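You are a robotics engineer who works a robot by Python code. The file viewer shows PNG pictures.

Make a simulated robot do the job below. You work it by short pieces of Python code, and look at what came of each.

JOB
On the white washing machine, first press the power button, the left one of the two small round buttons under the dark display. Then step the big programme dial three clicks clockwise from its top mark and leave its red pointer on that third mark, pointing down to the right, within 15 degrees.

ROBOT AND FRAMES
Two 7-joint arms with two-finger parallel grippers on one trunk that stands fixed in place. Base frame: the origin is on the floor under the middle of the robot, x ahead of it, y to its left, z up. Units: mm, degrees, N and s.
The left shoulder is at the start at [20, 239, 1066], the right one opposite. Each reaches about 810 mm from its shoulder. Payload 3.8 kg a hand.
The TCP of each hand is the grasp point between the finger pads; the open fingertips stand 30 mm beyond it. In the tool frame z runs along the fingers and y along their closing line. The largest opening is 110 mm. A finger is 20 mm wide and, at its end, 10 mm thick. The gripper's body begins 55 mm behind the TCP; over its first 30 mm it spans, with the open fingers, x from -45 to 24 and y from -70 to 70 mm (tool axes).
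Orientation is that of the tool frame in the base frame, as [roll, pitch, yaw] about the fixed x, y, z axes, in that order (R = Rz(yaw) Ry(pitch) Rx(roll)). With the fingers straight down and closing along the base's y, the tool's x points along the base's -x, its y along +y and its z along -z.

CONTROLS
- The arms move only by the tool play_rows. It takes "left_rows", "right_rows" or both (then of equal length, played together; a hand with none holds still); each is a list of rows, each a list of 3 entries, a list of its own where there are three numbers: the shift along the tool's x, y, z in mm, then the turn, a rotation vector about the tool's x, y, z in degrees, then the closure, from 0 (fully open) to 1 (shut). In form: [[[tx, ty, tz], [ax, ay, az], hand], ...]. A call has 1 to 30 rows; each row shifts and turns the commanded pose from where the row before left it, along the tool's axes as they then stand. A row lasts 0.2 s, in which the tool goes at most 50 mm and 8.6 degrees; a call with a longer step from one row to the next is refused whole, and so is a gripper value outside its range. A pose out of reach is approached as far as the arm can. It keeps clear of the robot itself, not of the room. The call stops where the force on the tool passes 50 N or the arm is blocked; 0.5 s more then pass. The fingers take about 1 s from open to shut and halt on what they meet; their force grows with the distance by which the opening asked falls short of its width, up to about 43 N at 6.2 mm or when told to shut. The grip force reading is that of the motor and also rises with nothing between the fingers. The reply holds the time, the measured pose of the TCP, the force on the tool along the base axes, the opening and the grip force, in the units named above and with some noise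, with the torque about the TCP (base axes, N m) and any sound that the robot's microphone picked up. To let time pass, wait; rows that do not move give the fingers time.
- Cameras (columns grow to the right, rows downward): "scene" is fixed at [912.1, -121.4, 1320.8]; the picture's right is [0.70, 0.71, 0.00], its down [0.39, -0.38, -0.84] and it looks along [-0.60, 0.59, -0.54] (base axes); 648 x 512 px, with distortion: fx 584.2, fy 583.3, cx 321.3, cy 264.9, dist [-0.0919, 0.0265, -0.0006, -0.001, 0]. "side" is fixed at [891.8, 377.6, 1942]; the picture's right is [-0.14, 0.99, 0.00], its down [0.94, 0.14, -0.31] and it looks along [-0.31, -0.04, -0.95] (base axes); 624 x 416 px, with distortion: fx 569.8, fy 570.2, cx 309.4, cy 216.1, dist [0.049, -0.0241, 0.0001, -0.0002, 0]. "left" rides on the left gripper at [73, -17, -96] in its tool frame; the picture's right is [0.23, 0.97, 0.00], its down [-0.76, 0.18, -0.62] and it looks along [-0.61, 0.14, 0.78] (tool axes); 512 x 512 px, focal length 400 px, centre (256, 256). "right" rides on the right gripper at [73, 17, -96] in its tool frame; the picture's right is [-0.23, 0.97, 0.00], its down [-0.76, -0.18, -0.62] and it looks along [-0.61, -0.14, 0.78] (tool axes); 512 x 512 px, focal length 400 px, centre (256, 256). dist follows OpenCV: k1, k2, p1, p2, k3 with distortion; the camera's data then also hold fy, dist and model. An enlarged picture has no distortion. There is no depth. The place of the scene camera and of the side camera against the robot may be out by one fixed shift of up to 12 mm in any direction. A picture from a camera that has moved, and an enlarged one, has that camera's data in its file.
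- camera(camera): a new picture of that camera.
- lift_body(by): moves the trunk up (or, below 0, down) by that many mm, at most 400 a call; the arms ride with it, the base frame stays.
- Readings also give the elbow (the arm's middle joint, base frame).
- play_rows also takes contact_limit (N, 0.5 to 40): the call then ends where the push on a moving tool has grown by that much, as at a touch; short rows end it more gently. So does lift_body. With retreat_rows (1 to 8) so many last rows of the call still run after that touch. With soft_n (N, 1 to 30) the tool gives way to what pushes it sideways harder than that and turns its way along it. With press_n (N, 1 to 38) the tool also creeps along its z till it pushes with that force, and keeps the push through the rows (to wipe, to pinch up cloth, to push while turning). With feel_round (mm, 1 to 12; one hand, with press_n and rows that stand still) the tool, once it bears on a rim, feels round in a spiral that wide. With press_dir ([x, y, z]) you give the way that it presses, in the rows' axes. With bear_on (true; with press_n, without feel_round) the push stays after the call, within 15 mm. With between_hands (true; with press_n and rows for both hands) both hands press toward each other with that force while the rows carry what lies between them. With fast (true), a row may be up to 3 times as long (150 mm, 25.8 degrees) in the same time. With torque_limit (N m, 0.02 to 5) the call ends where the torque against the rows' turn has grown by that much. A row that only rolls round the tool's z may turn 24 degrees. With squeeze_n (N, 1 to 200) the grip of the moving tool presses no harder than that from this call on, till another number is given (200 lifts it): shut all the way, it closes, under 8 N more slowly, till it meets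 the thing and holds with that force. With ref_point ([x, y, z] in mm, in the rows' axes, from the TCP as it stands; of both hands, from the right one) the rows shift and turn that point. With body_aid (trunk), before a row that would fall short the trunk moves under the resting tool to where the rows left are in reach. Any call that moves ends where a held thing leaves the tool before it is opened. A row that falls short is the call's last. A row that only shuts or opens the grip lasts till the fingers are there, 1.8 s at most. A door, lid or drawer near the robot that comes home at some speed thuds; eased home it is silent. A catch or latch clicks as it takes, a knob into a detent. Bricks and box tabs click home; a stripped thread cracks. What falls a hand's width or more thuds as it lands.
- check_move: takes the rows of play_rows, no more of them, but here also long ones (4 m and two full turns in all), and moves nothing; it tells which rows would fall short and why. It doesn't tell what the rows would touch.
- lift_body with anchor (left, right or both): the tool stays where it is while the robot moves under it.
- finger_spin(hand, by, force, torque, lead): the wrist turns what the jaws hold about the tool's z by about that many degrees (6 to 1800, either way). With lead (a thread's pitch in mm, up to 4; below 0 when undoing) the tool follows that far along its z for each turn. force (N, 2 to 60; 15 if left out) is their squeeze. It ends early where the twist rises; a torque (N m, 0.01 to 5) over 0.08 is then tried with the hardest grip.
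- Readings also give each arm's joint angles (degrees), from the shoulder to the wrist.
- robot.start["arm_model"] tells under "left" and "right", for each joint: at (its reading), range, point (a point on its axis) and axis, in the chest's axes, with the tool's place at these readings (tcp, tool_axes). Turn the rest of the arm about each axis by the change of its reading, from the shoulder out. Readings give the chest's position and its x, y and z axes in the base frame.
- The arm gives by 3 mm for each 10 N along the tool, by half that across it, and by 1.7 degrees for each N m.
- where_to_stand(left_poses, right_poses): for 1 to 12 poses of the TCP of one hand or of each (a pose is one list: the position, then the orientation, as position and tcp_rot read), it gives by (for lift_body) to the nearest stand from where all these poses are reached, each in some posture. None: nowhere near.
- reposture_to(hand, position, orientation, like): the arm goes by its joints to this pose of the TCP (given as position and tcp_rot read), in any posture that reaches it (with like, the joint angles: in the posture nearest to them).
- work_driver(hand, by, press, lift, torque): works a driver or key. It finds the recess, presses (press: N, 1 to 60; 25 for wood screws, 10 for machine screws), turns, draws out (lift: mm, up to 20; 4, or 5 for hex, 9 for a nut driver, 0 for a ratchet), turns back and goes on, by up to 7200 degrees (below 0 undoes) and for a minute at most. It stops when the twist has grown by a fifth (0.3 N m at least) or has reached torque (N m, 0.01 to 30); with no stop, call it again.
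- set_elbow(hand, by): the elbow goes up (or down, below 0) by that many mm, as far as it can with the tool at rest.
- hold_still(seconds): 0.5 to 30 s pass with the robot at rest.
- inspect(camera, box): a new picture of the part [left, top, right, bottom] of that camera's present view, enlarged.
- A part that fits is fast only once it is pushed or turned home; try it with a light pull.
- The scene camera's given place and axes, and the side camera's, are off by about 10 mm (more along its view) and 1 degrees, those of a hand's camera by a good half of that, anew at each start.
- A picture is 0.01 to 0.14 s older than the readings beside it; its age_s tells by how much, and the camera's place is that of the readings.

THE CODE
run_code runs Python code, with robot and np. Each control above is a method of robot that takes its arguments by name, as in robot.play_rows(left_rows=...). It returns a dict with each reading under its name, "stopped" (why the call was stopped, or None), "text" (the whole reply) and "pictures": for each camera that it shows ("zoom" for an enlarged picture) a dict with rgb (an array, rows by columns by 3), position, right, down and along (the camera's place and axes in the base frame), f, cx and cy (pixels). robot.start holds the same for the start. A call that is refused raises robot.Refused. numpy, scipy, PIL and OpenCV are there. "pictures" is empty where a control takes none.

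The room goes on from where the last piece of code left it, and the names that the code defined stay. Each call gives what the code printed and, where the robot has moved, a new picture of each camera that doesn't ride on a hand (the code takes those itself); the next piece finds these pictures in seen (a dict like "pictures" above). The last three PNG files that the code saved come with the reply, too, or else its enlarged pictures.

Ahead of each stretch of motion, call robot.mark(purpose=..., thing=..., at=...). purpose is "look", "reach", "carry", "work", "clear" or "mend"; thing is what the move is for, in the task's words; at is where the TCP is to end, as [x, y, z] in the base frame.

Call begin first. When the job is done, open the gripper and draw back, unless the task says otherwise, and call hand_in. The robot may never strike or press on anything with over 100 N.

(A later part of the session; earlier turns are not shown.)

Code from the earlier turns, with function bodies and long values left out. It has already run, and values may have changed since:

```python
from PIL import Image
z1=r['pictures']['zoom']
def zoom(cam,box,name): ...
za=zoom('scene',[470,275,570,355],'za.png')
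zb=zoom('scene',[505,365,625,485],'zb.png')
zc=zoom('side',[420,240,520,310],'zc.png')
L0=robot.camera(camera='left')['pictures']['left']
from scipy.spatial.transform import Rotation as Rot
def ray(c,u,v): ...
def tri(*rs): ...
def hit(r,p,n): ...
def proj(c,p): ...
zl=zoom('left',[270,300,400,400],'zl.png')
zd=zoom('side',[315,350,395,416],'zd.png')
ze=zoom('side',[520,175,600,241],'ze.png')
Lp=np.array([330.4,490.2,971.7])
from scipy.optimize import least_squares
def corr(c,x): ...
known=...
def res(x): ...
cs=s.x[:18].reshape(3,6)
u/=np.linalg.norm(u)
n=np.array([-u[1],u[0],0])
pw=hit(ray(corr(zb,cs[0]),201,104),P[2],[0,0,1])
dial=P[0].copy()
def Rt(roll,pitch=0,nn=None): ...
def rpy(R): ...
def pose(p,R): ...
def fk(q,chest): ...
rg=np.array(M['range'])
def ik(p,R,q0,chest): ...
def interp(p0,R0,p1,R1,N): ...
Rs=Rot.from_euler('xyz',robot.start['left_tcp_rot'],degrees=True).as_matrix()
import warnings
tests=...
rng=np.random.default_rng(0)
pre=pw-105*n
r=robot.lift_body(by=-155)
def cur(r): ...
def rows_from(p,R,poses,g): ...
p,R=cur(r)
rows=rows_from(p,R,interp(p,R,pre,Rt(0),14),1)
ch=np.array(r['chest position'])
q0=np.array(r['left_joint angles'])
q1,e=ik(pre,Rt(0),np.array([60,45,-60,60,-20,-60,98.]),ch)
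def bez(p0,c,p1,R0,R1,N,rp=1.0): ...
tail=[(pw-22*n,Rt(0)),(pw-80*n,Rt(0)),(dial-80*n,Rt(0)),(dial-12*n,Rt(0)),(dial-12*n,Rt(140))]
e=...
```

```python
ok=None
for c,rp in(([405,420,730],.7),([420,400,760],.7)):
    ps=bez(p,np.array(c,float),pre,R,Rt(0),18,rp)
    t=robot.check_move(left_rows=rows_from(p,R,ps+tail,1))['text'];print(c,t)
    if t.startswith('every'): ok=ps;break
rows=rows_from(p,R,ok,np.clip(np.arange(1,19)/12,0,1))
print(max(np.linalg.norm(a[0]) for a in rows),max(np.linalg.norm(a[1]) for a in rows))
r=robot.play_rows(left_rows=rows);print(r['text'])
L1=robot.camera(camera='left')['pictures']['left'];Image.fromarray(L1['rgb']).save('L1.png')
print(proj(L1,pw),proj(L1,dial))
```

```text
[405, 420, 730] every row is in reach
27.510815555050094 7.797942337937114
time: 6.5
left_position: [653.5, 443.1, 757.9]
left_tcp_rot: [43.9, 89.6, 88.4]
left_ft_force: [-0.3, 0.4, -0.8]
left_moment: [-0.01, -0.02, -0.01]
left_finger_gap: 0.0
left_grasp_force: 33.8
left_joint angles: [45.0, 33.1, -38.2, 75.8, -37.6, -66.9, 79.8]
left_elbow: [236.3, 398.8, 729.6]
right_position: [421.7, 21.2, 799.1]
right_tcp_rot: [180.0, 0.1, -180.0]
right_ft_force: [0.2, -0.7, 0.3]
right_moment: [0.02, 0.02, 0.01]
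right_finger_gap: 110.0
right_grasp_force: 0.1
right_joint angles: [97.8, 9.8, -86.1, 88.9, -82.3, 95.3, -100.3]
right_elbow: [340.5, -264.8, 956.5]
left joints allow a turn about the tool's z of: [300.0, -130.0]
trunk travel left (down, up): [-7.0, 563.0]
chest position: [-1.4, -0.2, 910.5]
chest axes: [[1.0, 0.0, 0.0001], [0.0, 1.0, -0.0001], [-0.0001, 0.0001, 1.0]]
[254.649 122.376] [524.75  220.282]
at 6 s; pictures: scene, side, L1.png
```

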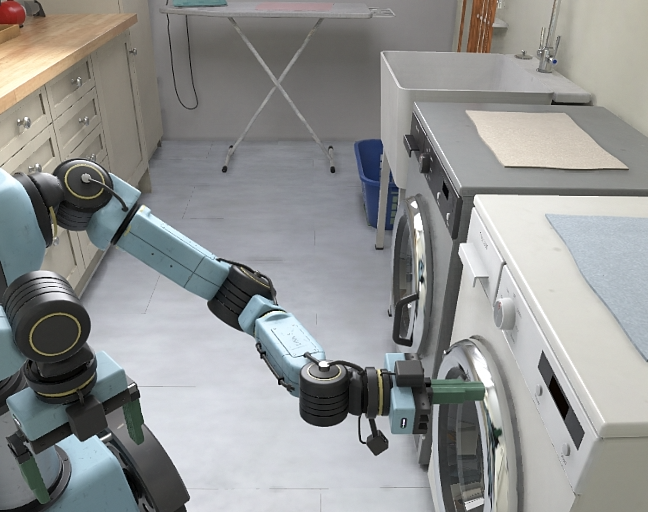

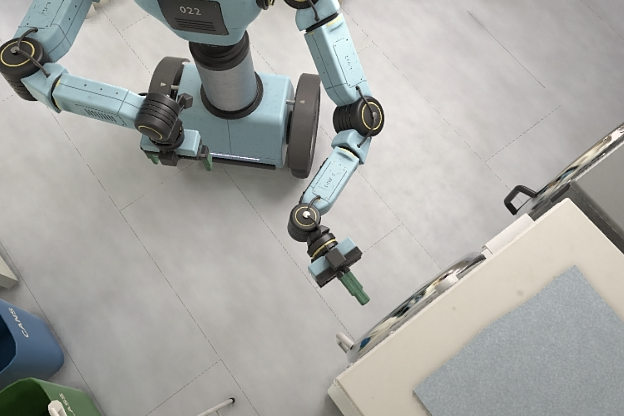

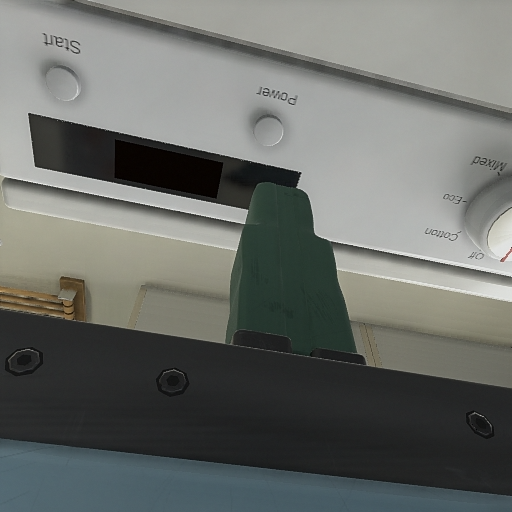

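```python
p1,R1=cur(r)
print([proj(L1,p1+R1@a).round(1) for a in([10,-10,30],[10,10,30],[10,0,30])])
print([proj(L0,Lp+Rs@a).round(1) for a in([10,-55,30],[-10,-55,30],[10,55,30],[-10,55,30])])
y1=zoom('left',[210,80,350,220],'y1.png')
y2=zoom('scene',[450,350,580,470],'y2.png')
y3=zoom('side',[320,270,440,350],'y3.png')
```

```text
[array([235.1, 164.9]), array([291.3, 176.9]), array([263.5, 171. ])]
[array([103.4, 134.4]), array([103.7, 186.8]), array([409.5, 199.9]), array([386.5, 242.2])]
y1.png 1461.9 168.2 643.7 (512, 512, 3)
y2.png 2380.9 -483.9 -349.9 (513, 648, 3)
y3.png 2955.1 -53.3 -278.4 (414, 624, 3)
at 6 s; pictures: y1.png, y2.png, y3.png
```

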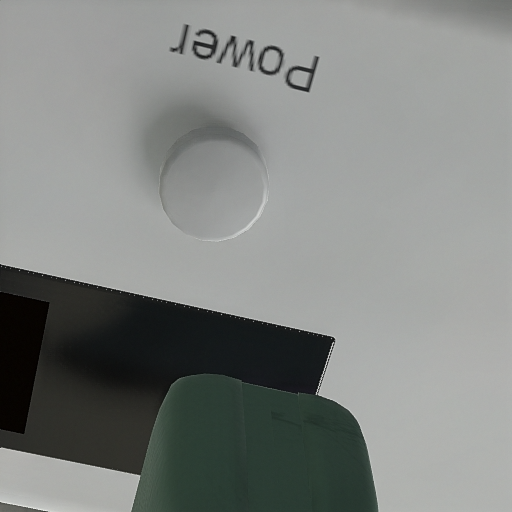

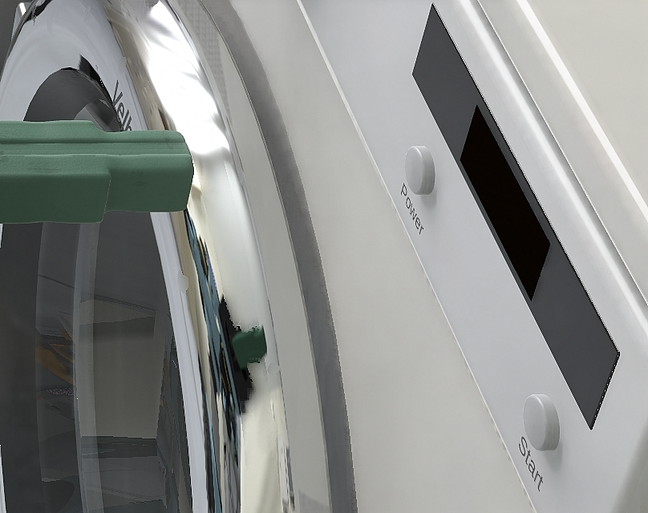

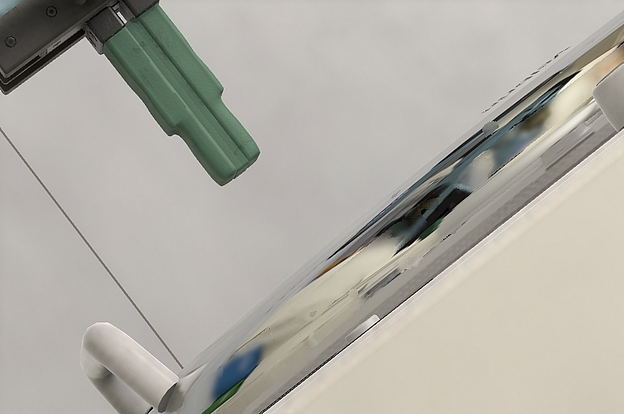

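```python
y4=zoom('left',[0,30,180,210],'y4.png')
y5=zoom('left',[392,145,512,275],'y5.png')
```

```text
y4.png 1137.0 728.2 642.8 (512, 512, 3)
y5.png 1574.3 -496.2 437.2 (512, 512, 3)
at 6 s; pictures: y4.png, y5.png
```

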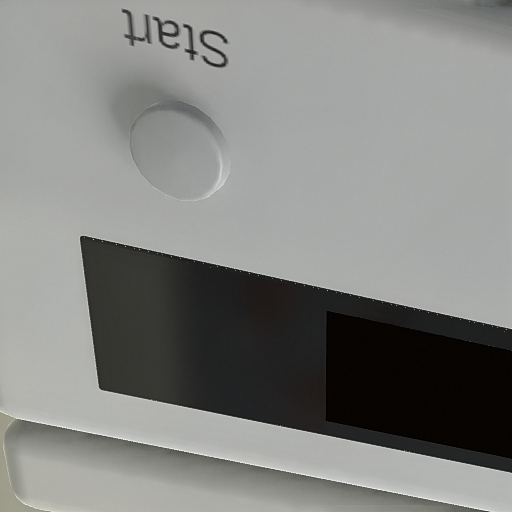

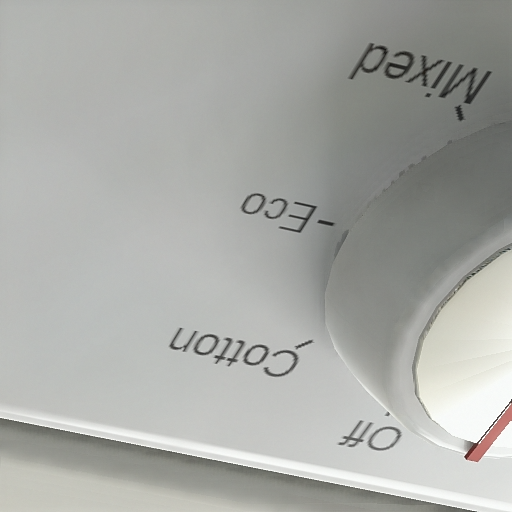

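```python
def corrh(c,x,Rtool):
    return corr(c,np.r_[Rtool@x[:3],Rtool@x[3:6]])
for c in(L0,zl): c['Rt']=Rs
for c in(L1,y1,y4,y5): c['Rt']=R1
def cc(i,c,cs): return corrh(c,cs[2],c['Rt']) if i==2 else corr(c,cs[i])
known2=[(i,c,p_,uv,4) for i,c,p_,uv in known]+[
(2,L0,Lp+Rs@[0,-55,30],(125.5,175),1.5),(2,L0,Lp+Rs@[0,55,30],(414,236.5),1.5),
(2,y1,p1+R1@[9,0,30],(272,386),6),
(0,y2,p1+R1@[-9,0,30],(187,147),4),(1,y3,p1+R1@[-9,0,30],(243,168),4)]
ties2={'dial':[(0,za,(176,252)),(1,zc,(155,238)),(2,zl,(170,260))],
'ptr':[(0,za,(192,173)),(1,zc,(166,225)),(2,y5,(472,459))],
'start':[(0,zb,(320,353)),(1,zd,(274,95)),(2,y4,(176,153))],
'A':[(0,z1,(348,11)),(1,ze,(360,144))],
'B':[(0,zb,(485,255)),(1,zd,(190,188))],
'power':[(0,y2,(415,170)),(2,y1,(213,190)),(1,y3,(361,325))],
'dLB':[(0,y2,(413,74)),(2,y1,(335,338))],
'dRB':[(0,y2,(591,430)),(2,y4,(80,236))],
'dRT':[(0,y2,(620,353)),(2,y4,(100,389))],
'mCot':[(0,za,(298,231)),(2,y5,(304,344))],
'mEco':[(0,za,(293,322)),(2,y5,(326,223))],
'mMix':[(0,za,(265,366)),(2,y5,(460,113))]}
def fit():
    names=list(ties2)
    p0=np.array([tri(*[ray(cc(i,c,cs),*uv) for i,c,uv in ties2[k]])[0] for k in names])
    def res(x):
        cs=x[:18].reshape(3,6);P=dict(zip(names,x[18:].reshape(-1,3)));r=[]
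        for i,c,p,uv,sg in known2: r+=list((proj(cc(i,c,cs),p)-uv)/sg)
        for k in names:
            for i,c,uv in ties2[k]: r+=list((proj(cc(i,c,cs),P[k])-uv)/(c['f']/(300 if i==2 else 900)))
        r+=list((cs/np.array([[10]*3+[1]*3,[10]*3+[1]*3,[6]*3+[.6]*3])).ravel())
        r+=[(P['A'][2]-P['B'][2])/3,(P['start'][2]-P['power'][2])/.5,(P['dLB'][2]-P['dRB'][2])/.5,(P['dial'][2]-P['mEco'][2])/1]
        return np.array(r)
    s=least_squares(res,np.r_[cs.ravel(),p0.ravel()]);print('cost',s.cost,len(s.fun))
    return s.x[:18].reshape(3,6),dict(zip(names,s.x[18:].reshape(-1,3)))
cs,PP=fit();print(cs)
for k,v in PP.items(): print(k,v,'u,n,z rel old dial',np.array([(v-dial)@u,(v-dial)@n,(v-dial)[2]]),'tool',R1.T@(v-p1))
for a,b in(('A','B'),('dLB','dRB'),('mEco','dRB'),('power','start')):
    d=PP[b]-PP[a];print(a,b,np.degrees(np.arctan2(d[1],d[0])))
```

```text
cost 15.715343066392489 126
[[ 0.951  4.484  2.774  1.353  0.138 -1.392]
 [-5.035  5.602  8.562 -0.401 -0.158 -0.157]
 [ 3.637 -8.154  0.206  0.077 -0.078 -0.087]]
dial [608.42  615.816 775.363] u,n,z rel old dial [1.541 0.293 1.727] tool [-16.266 154.869  88.99 ]
ptr [608.984 615.088 799.446] u,n,z rel old dial [ 2.454  0.179 25.81 ] tool [-40.353 154.071  89.003]
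start [804.502 444.666 759.831] u,n,z rel old dial [261.173  18.493 -13.804] tool [  -1.891 -104.712  108.809]
A [419.509 839.26  846.748] u,n,z rel old dial [-290.091   24.07    73.112] tool [-86.127 446.991 111.218]
B [839.542 417.949 849.165] u,n,z rel old dial [304.83   24.475  75.53 ] tool [ -91.402 -147.896  115.526]
power [730.435 518.174 759.939] u,n,z rel old dial [156.823  17.868 -13.696] tool [ -1.5    -0.369 107.503]
dLB [715.754 538.3   780.115] u,n,z rel old dial [132.203  21.664   6.479] tool [-21.538  24.372 111.239]
dRB [821.187 433.568 780.067] u,n,z rel old dial [280.811  22.487   6.431] tool [ -22.2   -124.225  113.033]
dRT [821.2   433.766 811.319] u,n,z rel old dial [280.679  22.636  37.684] tool [ -53.45  -123.941  113.339]
mCot [638.293 614.696 797.101] u,n,z rel old dial [23.412 20.672 23.466] tool [-38.006 133.236 109.621]
mEco [644.55  608.403 775.831] u,n,z rel old dial [32.286 20.667  2.196] tool [-16.779 124.259 109.566]
mMix [638.244 614.453 755.175] u,n,z rel old dial [ 23.549  20.466 -18.461] tool [  3.918 132.894 109.205]
A B -45.08701082520178
dLB dRB -44.808850420934995
mEco dRB -44.70633056163762
power start -44.78288010193999
at 6 s; pictures: none, as the robot has not moved
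```

```python
pw=PP['power'].copy()
a=np.radians(45.15);n=np.array([np.cos(a),np.sin(a),0]);u=np.array([n[1],-n[0],0])
robot.mark(purpose='reach',thing='power button',at=[float(a) for a in pw-39*n])
r0=r
tgt=pw-39*n
fr=np.array([.2,.5,.78,.94,1])
r=robot.play_rows(left_rows=rows_from(p1,R1,[(p1+(tgt-p1)*f,R1) for f in fr],1))
p2,R2=cur(r);print(r['stopped'],p2,R2.T@(pw-p2),r['left_ft_force'],r['left_joint angles'])
off=R2.T@(pw-p2)
if r['stopped'] is None and np.hypot(*off[:2])<4:
    robot.mark(purpose='work',thing='power button',at=[float(a) for a in pw-27*n])
    rows=[[[off[0]/3,off[1]/3,2],[0,0,0],1]]*3+[[[0,0,1.5],[0,0,0],1]]*8
    r=robot.play_rows(left_rows=rows,contact_limit=8);print(r['text'])
    p3,R3=cur(r);print(R3.T@(pw-p3))
y6=zoom('scene',[480,340,610,460],'y6.png')
```

```text
None [702.4 492.1 760.7] [ 0.873 -1.19  38.265] [-0.5, 0.0, -0.2] [54.8, 29.7, -40.1, 53.3, -39.6, -53.5, 85.9]
time: 10.0
left_position: [709.6, 496.9, 759.9]
left_tcp_rot: [58.0, 89.6, 102.8]
left_ft_force: [-1.9, -1.2, -0.2]
left_moment: [0.01, 0.01, 0.02]
left_finger_gap: 0.0
left_grasp_force: 33.5
left_joint angles: [56.6, 28.6, -40.2, 49.1, -40.7, -51.3, 87.2]
left_elbow: [275.7, 375.7, 770.1]
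right_position: [421.7, 21.1, 799.1]
right_tcp_rot: [180.0, 0.1, -180.0]
right_ft_force: [-0.4, 0.6, 0.3]
right_moment: [-0.02, 0.01, 0.02]
right_finger_gap: 110.0
right_grasp_force: 0.1
right_joint angles: [97.9, 9.8, -86.1, 88.9, -82.3, 95.4, -100.3]
right_elbow: [340.5, -264.8, 956.5]
left joints allow a turn about the tool's z of: [300.0, -100.0]
trunk travel left (down, up): [-7.0, 563.0]
chest position: [-1.4, -0.4, 910.0]
chest axes: [[1.0, 0.0, 0.0001], [0.0, 1.0, 0.0001], [-0.0001, -0.0001, 1.0]]
heard: click
stopped in row 8 (left hand): the force on the tool changed by as much as was asked; the commanded pose now lies on the row's line, as far along as the tool got
[ 0.074  0.414 29.774]
y6.png 2376.0 -609.3 -308.9 (513, 648, 3)
at 10 s; pictures: scene, side, y6.png
```

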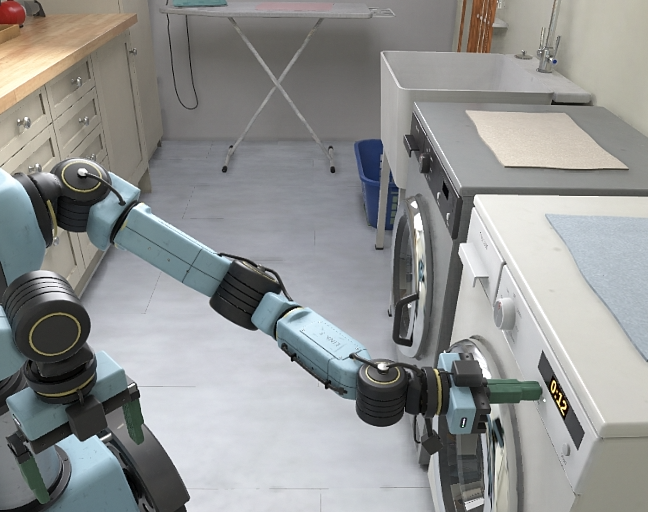

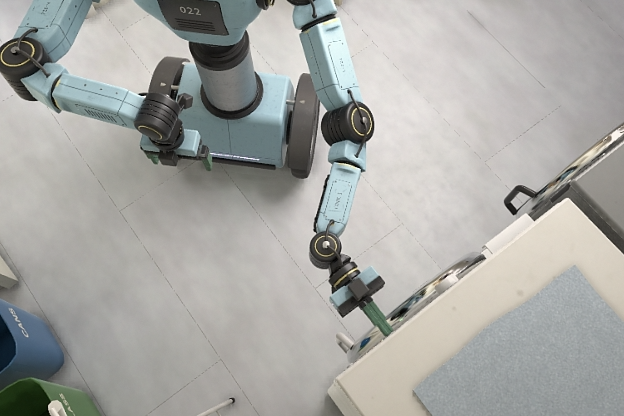

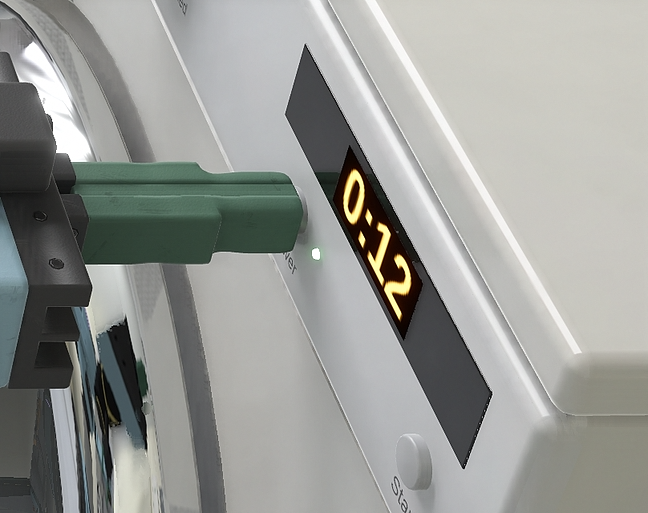

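```python
dial=PP['dial'].copy()
pd=dial-58*n
B=[p3,p3-70*n,pd-25*n+20*u,pd]
ts=np.array([.05,.13,.23,.35,.48,.61,.74,.85,.94,1])
rv=Rot.from_matrix(R3.T@Rt(0)).as_rotvec()
ps=[((1-t)**3*B[0]+3*t*(1-t)**2*B[1]+3*t*t*(1-t)*B[2]+t**3*B[3],R3@Rot.from_rotvec(rv*t).as_matrix()) for t in ts]
print([(round((a-dial)@u),round((a-dial)@n+30)) for a,b in ps])
g=[1,1,.88,.76,.64,.52,.4,.3,.3,.3]
t=robot.check_move(left_rows=rows_from(p3,R3,ps+[(dial-15*n,Rt(0)),(dial-15*n,Rt(140))],.3))['text'];print(t)
if t.startswith('every'):
    robot.mark(purpose='reach',thing='programme dial',at=[float(a) for a in dial-15*n])
    r=robot.play_rows(left_rows=rows_from(p3,R3,ps,g));print(r['text'])
    p4,R4=cur(r)
    L2=robot.camera(camera='left')['pictures']['left'];L2['Rt']=R4
    print(proj(cc(2,L2,cs),dial))
    w1=zoom('left',[135,15,415,295],'w1.png');w1['Rt']=R4
    w2=zoom('scene',[440,265,560,365],'w2.png')
    w3=zoom('side',[410,220,530,305],'w3.png')
    print(proj(cc(2,w1,cs),dial))
```

```text
[(155, 7), (149, -7), (137, -21), (117, -33), (90, -40), (61, -43), (35, -42), (16, -37), (5, -32), (0, -28)]
every row is in reach
time: 12.3
left_position: [567.1, 576.3, 775.3]
left_tcp_rot: [-130.4, 89.8, -85.2]
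left_ft_force: [0.2, -0.5, -0.1]
left_moment: [-0.01, 0.01, 0.0]
left_finger_gap: 77.6
left_grasp_force: 0.1
left_joint angles: [30.7, 55.9, -28.9, 90.1, -25.5, -61.4, 83.2]
left_elbow: [140.6, 498.8, 759.7]
right_position: [421.8, 21.1, 799.0]
right_tcp_rot: [180.0, 0.1, -180.0]
right_ft_force: [0.4, -0.3, 1.2]
right_moment: [0.01, 0.0, 0.03]
right_finger_gap: 110.0
right_grasp_force: 0.0
right_joint angles: [97.8, 9.8, -86.1, 88.9, -82.3, 95.3, -100.3]
right_elbow: [340.5, -264.8, 956.5]
left joints allow a turn about the tool's z of: [280.0, -330.0]
trunk travel left (down, up): [-7.0, 563.0]
chest position: [-1.3, -0.3, 910.6]
chest axes: [[1.0, 0.0, 0.0], [0.0, 1.0, 0.0], [0.0, 0.0, 1.0]]
[269.921 175.14 ]
w1.png 730.9 221.3 440.7 (512, 512, 3)
w2.png 2934.1 -586.7 -0.5 (513, 648, 3)
w3.png 2784.4 -468.8 -19.1 (414, 624, 3)
[246.756 292.838]
at 12 s; pictures: scene, side, w1.png, w2.png, w3.png
```

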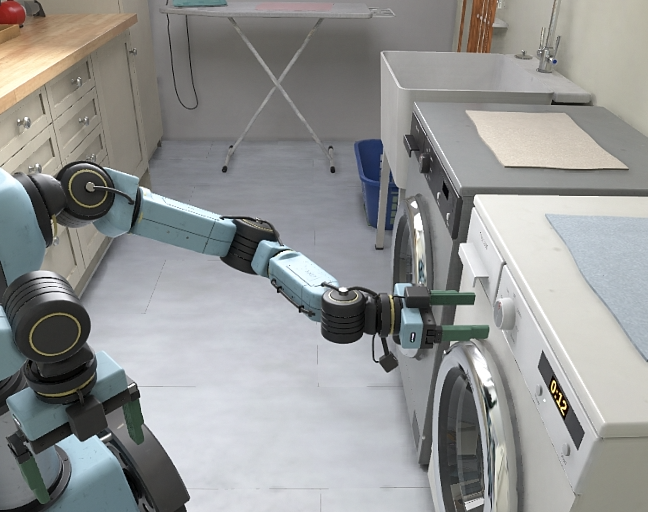

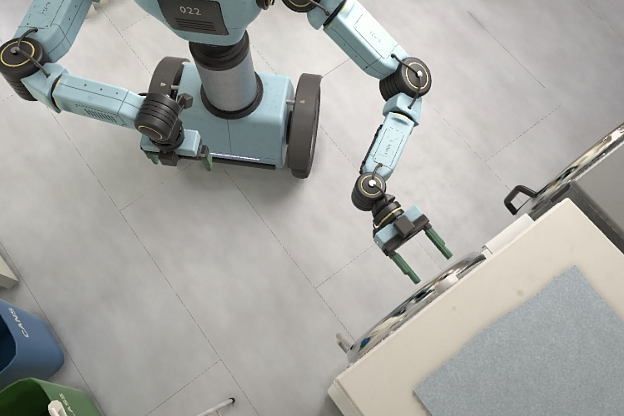

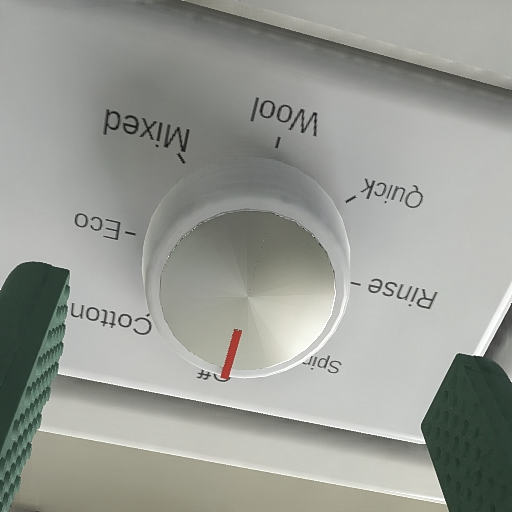

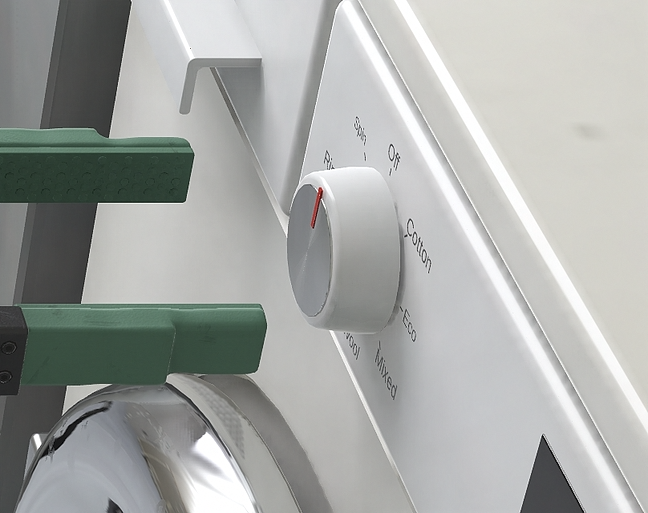

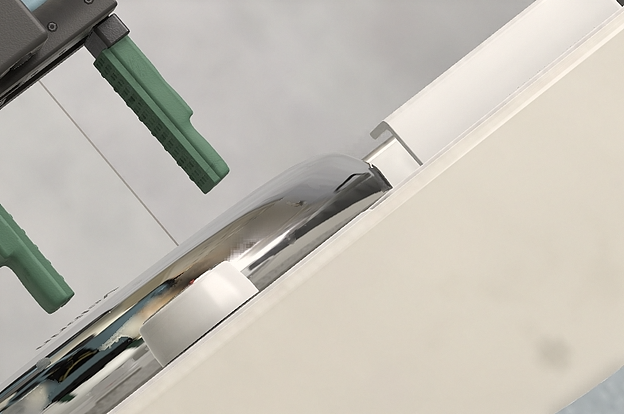

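```python
ties2['dial'].append((2,w1,(247,297)));ties2['ptr'].append((2,w1,(225,378)))
ties2['mEco'].append((2,w1,(130,233)));ties2['mMix'].append((2,w1,(182,158)))
ties2['mRin']=[(2,w1,(356,283)),(2,zl,(292,271))];ties2['mQui']=[(2,w1,(351,199)),(2,zl,(254,226))]
cs,PP=fit();print(cs)
dial=PP['dial'].copy();print(dial,R4.T@(dial-p4))
for k in('ptr','mEco','mMix','mRin','mQui','mCot','power'):
    d=PP[k]-dial;print(k,np.array([d@u,d@n,d[2]]),np.degrees(np.arctan2(d@u,d[2])))
pg=dial-15*n
if np.hypot(*(R4.T@(dial-p4))[:2])<4:
    robot.mark(purpose='reach',thing='programme dial',at=[float(a) for a in pg])
    fr=[.22,.52,.78,.94,1]
    r=robot.play_rows(left_rows=rows_from(p4,R4,[(p4+(pg-p4)*f,R4) for f in fr],.3))
    p5,R5=cur(r);off=R5.T@(dial-p5);print(r['stopped'],off,r['left_ft_force'])
    if r['stopped'] is None and np.hypot(*off[:2])<2.5 and np.linalg.norm(r['left_ft_force'])<3:
        r=robot.play_rows(left_rows=[[[0,0,0],[0,0,0],1]],squeeze_n=20);print(r['text'])
        p5,R5=cur(r);print(R5.T@(dial-p5))
    w4=zoom('left',[115,90,395,370],'w4.png');w4['Rt']=R5
    w5=zoom('scene',[440,265,560,365],'w5.png')
```

```text
cost 18.750062027110012 142
[[-0.137  3.541  2.507  1.457  0.07  -1.43 ]
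 [-5.482  4.891  9.172 -0.346 -0.182 -0.138]
 [ 3.683 -9.13   0.107 -0.203 -0.043 -0.216]]
[608.29  616.19  776.145] [-0.972 -1.122 57.327]
ptr [-0.082  0.1   23.199] -0.20286010174998387
mEco [29.403 20.947  0.145] 89.71688792064558
mMix [ 20.549  20.841 -20.64 ] 135.12670835950527
mRin [-30.179  22.272   0.755] -88.56778180132514
mQui [-21.361  22.3   -19.895] -132.96500037781394
mCot [21.166 20.6   21.038] 45.1727674975822
power [155.349  17.043 -16.124] 95.92580356578486
None [-0.269  0.249 14.908] [-0.3, -0.4, 0.1]
time: 15.4
left_position: [598.1, 604.4, 775.9]
left_tcp_rot: [-157.8, 89.9, -112.7]
left_ft_force: [0.0, -0.6, 0.3]
left_mean force: [0.07, -0.13, 0.11]
left_moment: [-0.03, -0.01, -0.01]
left_finger_gap: 51.0
left_grasp_force: 17.2
left_joint angles: [37.0, 52.3, -29.6, 78.1, -26.9, -53.0, 82.4]
left_elbow: [165.6, 486.2, 758.4]
right_position: [421.8, 21.1, 799.0]
right_tcp_rot: [180.0, 0.1, -180.0]
right_ft_force: [0.3, 0.3, 0.8]
right_mean force: [-0.11, 0.05, 0.06]
right_moment: [0.0, -0.01, 0.0]
right_finger_gap: 110.0
right_grasp_force: 0.1
right_joint angles: [97.8, 9.8, -86.1, 88.9, -82.3, 95.3, -100.3]
right_elbow: [340.5, -264.8, 956.5]
left joints allow a turn about the tool's z of: [290.0, -340.0]
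trunk travel left (down, up): [-7.0, 563.0]
chest position: [-1.3, -0.3, 910.6]
chest axes: [[1.0, 0.0, 0.0], [0.0, 1.0, 0.0], [0.0, 0.0, 1.0]]
[-0.271  1.104 15.544]
w4.png 730.9 257.8 303.5 (512, 512, 3)
w5.png 2934.1 -586.7 -0.5 (513, 648, 3)
at 15 s; pictures: scene, side, w4.png, w5.png
```

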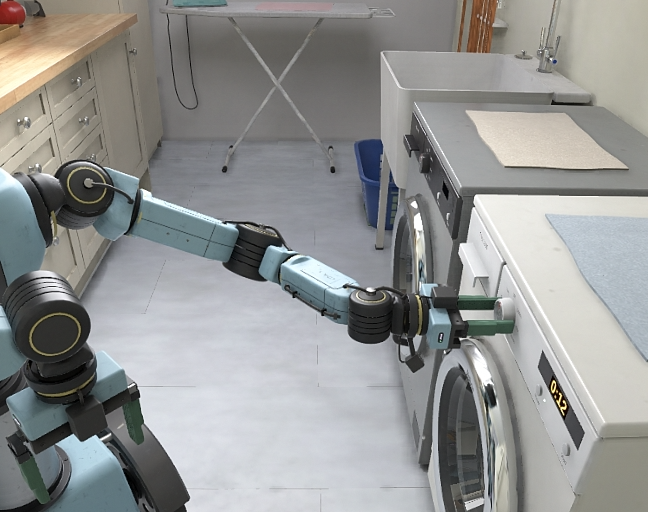

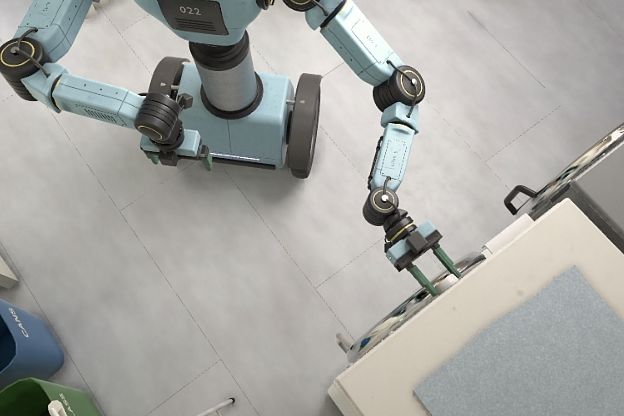

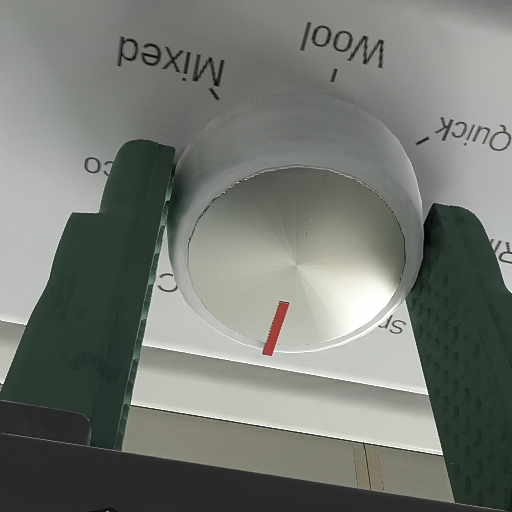

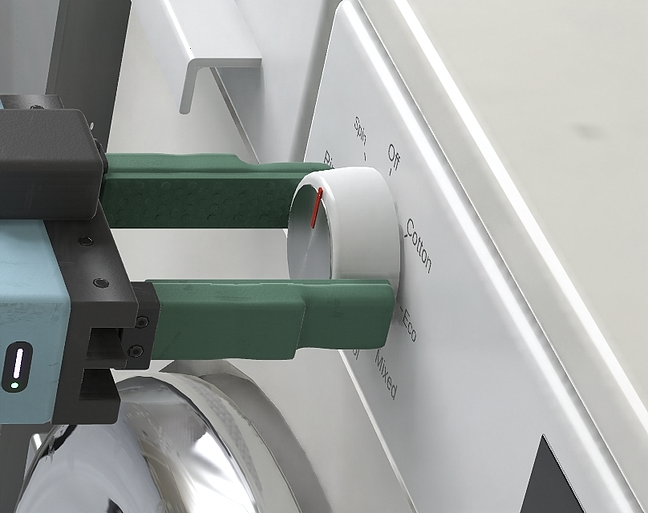

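```python
robot.mark(purpose='work',thing='programme dial',at=[float(a) for a in pg])
st=[5,8]+[9.909]*11+[8,5]
r=robot.play_rows(left_rows=[[[0,0,0],[0,0,a],1] for a in st],torque_limit=0.8);print(r['text'])
p6,R6=cur(r);print(np.degrees(Rot.from_matrix(R5.T@R6).as_rotvec()),R6.T@(dial-p6))
w6=zoom('left',[115,70,415,370],'w6.png');w6['Rt']=R6
w7=zoom('scene',[440,265,560,365],'w7.png')
```

```text
time: 19.0
left_position: [596.2, 605.4, 776.6]
left_tcp_rot: [89.6, -45.3, 135.6]
left_ft_force: [-5.2, 0.8, 3.7]
left_moment: [0.13, -0.19, -0.08]
left_finger_gap: 51.0
left_grasp_force: 17.0
left_joint angles: [58.6, 62.6, -68.2, 78.1, -18.1, -59.6, -34.4]
left_elbow: [171.5, 512.9, 829.7]
right_position: [421.4, 21.0, 799.4]
right_tcp_rot: [180.0, 0.1, -180.0]
right_ft_force: [-0.1, -0.3, 0.1]
right_moment: [-0.03, 0.03, 0.01]
right_finger_gap: 110.0
right_grasp_force: 0.0
right_joint angles: [98.0, 9.8, -86.0, 88.9, -82.2, 95.5, -100.3]
right_elbow: [338.0, -265.8, 954.0]
left joints allow a turn about the tool's z of: [150.0, -360.0]
trunk travel left (down, up): [-7.0, 563.0]
chest position: [-0.3, -1.5, 909.8]
chest axes: [[1.0, 0.0, 0.0007], [0.0, 1.0, 0.0002], [-0.0007, -0.0002, 1.0]]
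heard: click, click, click
[ -0.546   0.073 135.338] [-1.089  0.341 16.171]
w6.png 682.2 240.6 317.4 (512, 512, 3)
w7.png 2934.1 -586.7 -0.5 (513, 648, 3)
at 19 s; pictures: scene, side, w6.png, w7.png
```

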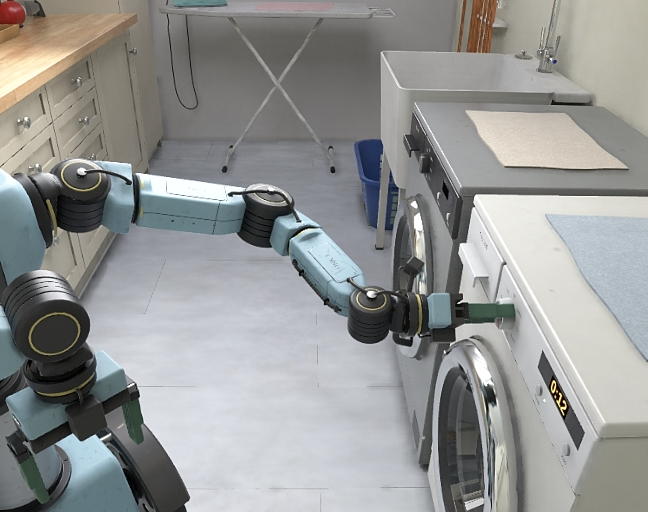

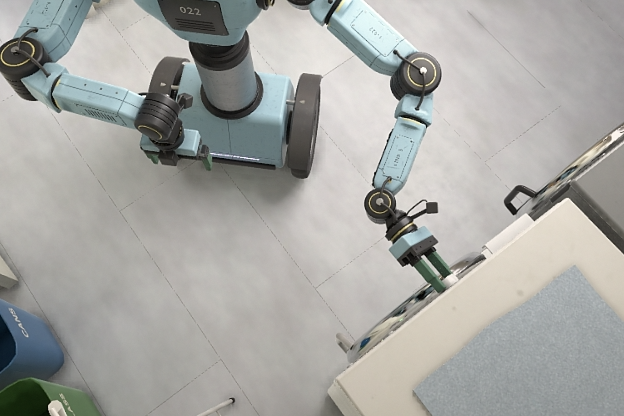

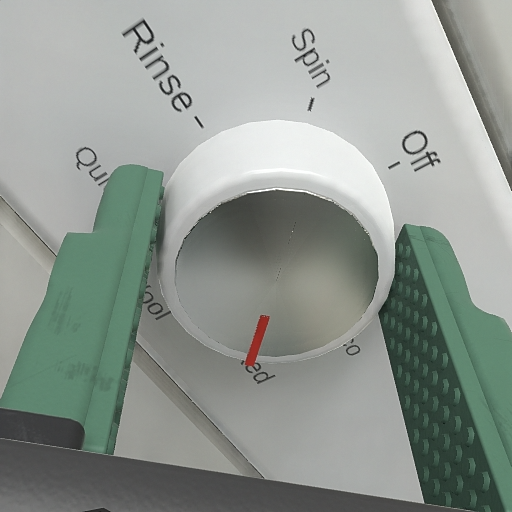

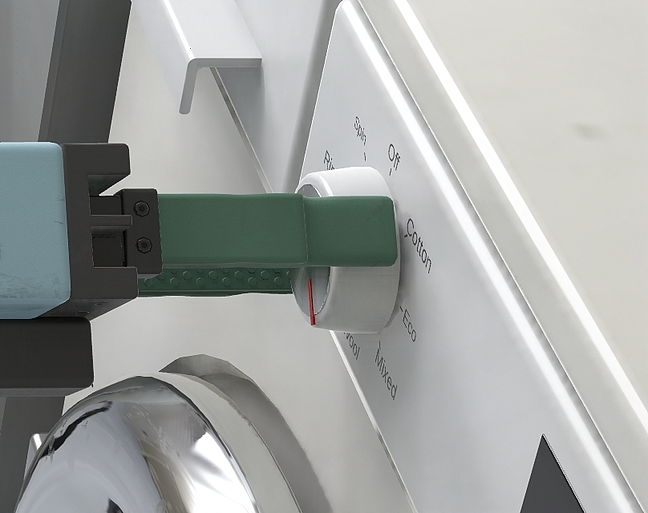

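```python
rows=[[[0,0,0],[0,0,0],.25]]+[[[0,0,-d],[0,0,0],g] for d,g in zip((12,25,35,32,18,8),(.25,.25,.15,.05,0,0))]
t=robot.check_move(left_rows=rows)['text'];print(t)
if t.startswith('every'):
    robot.mark(purpose='clear',thing='programme dial',at=[float(a) for a in p6-130*R6[:,2]])
    r=robot.play_rows(left_rows=rows);print(r['text'])
    p7,R7=cur(r)
    w8=zoom('left',[190,25,370,205],'w8.png');w8['Rt']=R7
    w9=zoom('scene',[460,270,620,470],'w9.png')
```

```text
every row is in reach
time: 21.8
left_position: [506.7, 511.2, 775.7]
left_tcp_rot: [90.7, -44.8, 134.7]
left_ft_force: [0.7, -0.4, 0.0]
left_moment: [0.04, 0.0, 0.0]
left_finger_gap: 109.5
left_grasp_force: 0.1
left_joint angles: [51.1, 71.6, -67.9, 110.9, -17.0, -83.6, -34.9]
left_elbow: [123.7, 535.0, 838.4]
right_position: [421.7, 21.2, 799.0]
right_tcp_rot: [180.0, 0.1, -180.0]
right_ft_force: [0.1, -0.4, 0.7]
right_moment: [0.01, -0.02, -0.05]
right_finger_gap: 110.0
right_grasp_force: 0.1
right_joint angles: [97.9, 9.8, -86.0, 88.9, -82.2, 95.5, -100.3]
right_elbow: [338.0, -265.8, 954.0]
left joints allow a turn about the tool's z of: [150.0, -330.0]
trunk travel left (down, up): [-6.0, 564.0]
chest position: [0.1, -1.4, 909.8]
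chest axes: [[1.0, 0.0, 0.0001], [0.0, 1.0, 0.0], [-0.0001, 0.0, 1.0]]
w8.png 1137.0 187.7 657.1 (512, 512, 3)
w9.png 1442.5 -219.7 -12.8 (513, 648, 3)
at 22 s; pictures: scene, side, w8.png, w9.png
```

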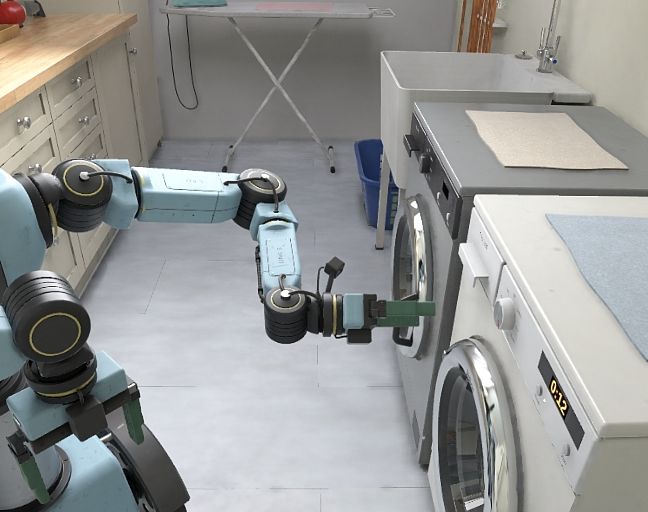

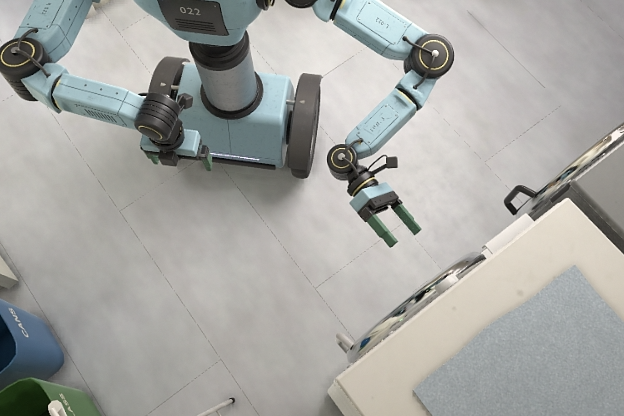

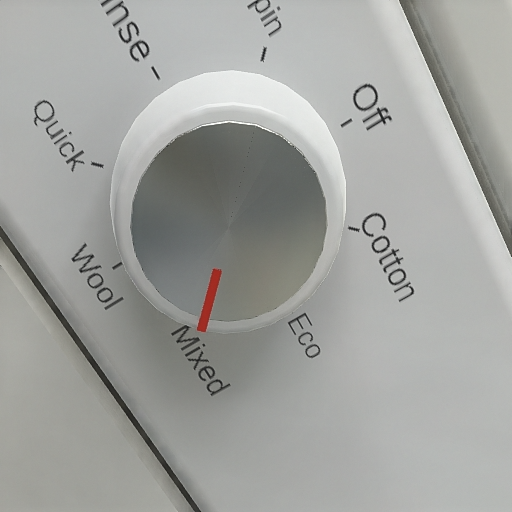

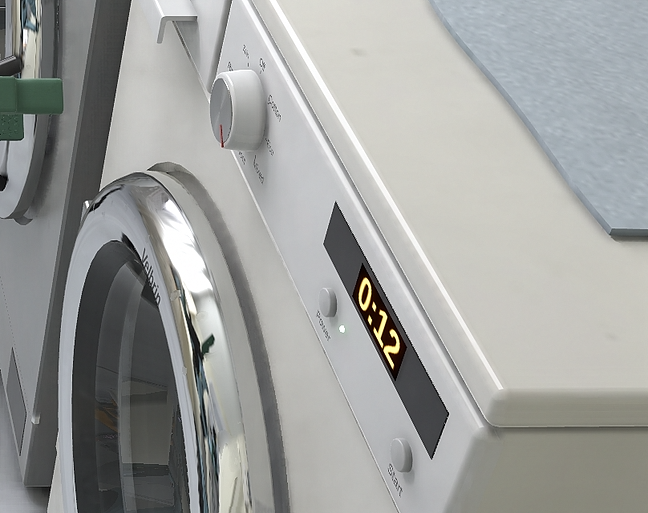

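```python
c=cc(2,w8,cs);d=hit(ray(c,202,330),dial,n)-hit(ray(c,217,270),dial,n)
print(np.degrees(np.arctan2(d@u,d[2])))
```

```text
134.42227568476028
at 22 s; pictures: none, as the robot has not moved
```

Request:
hand_in()

```text
Handed in.
```

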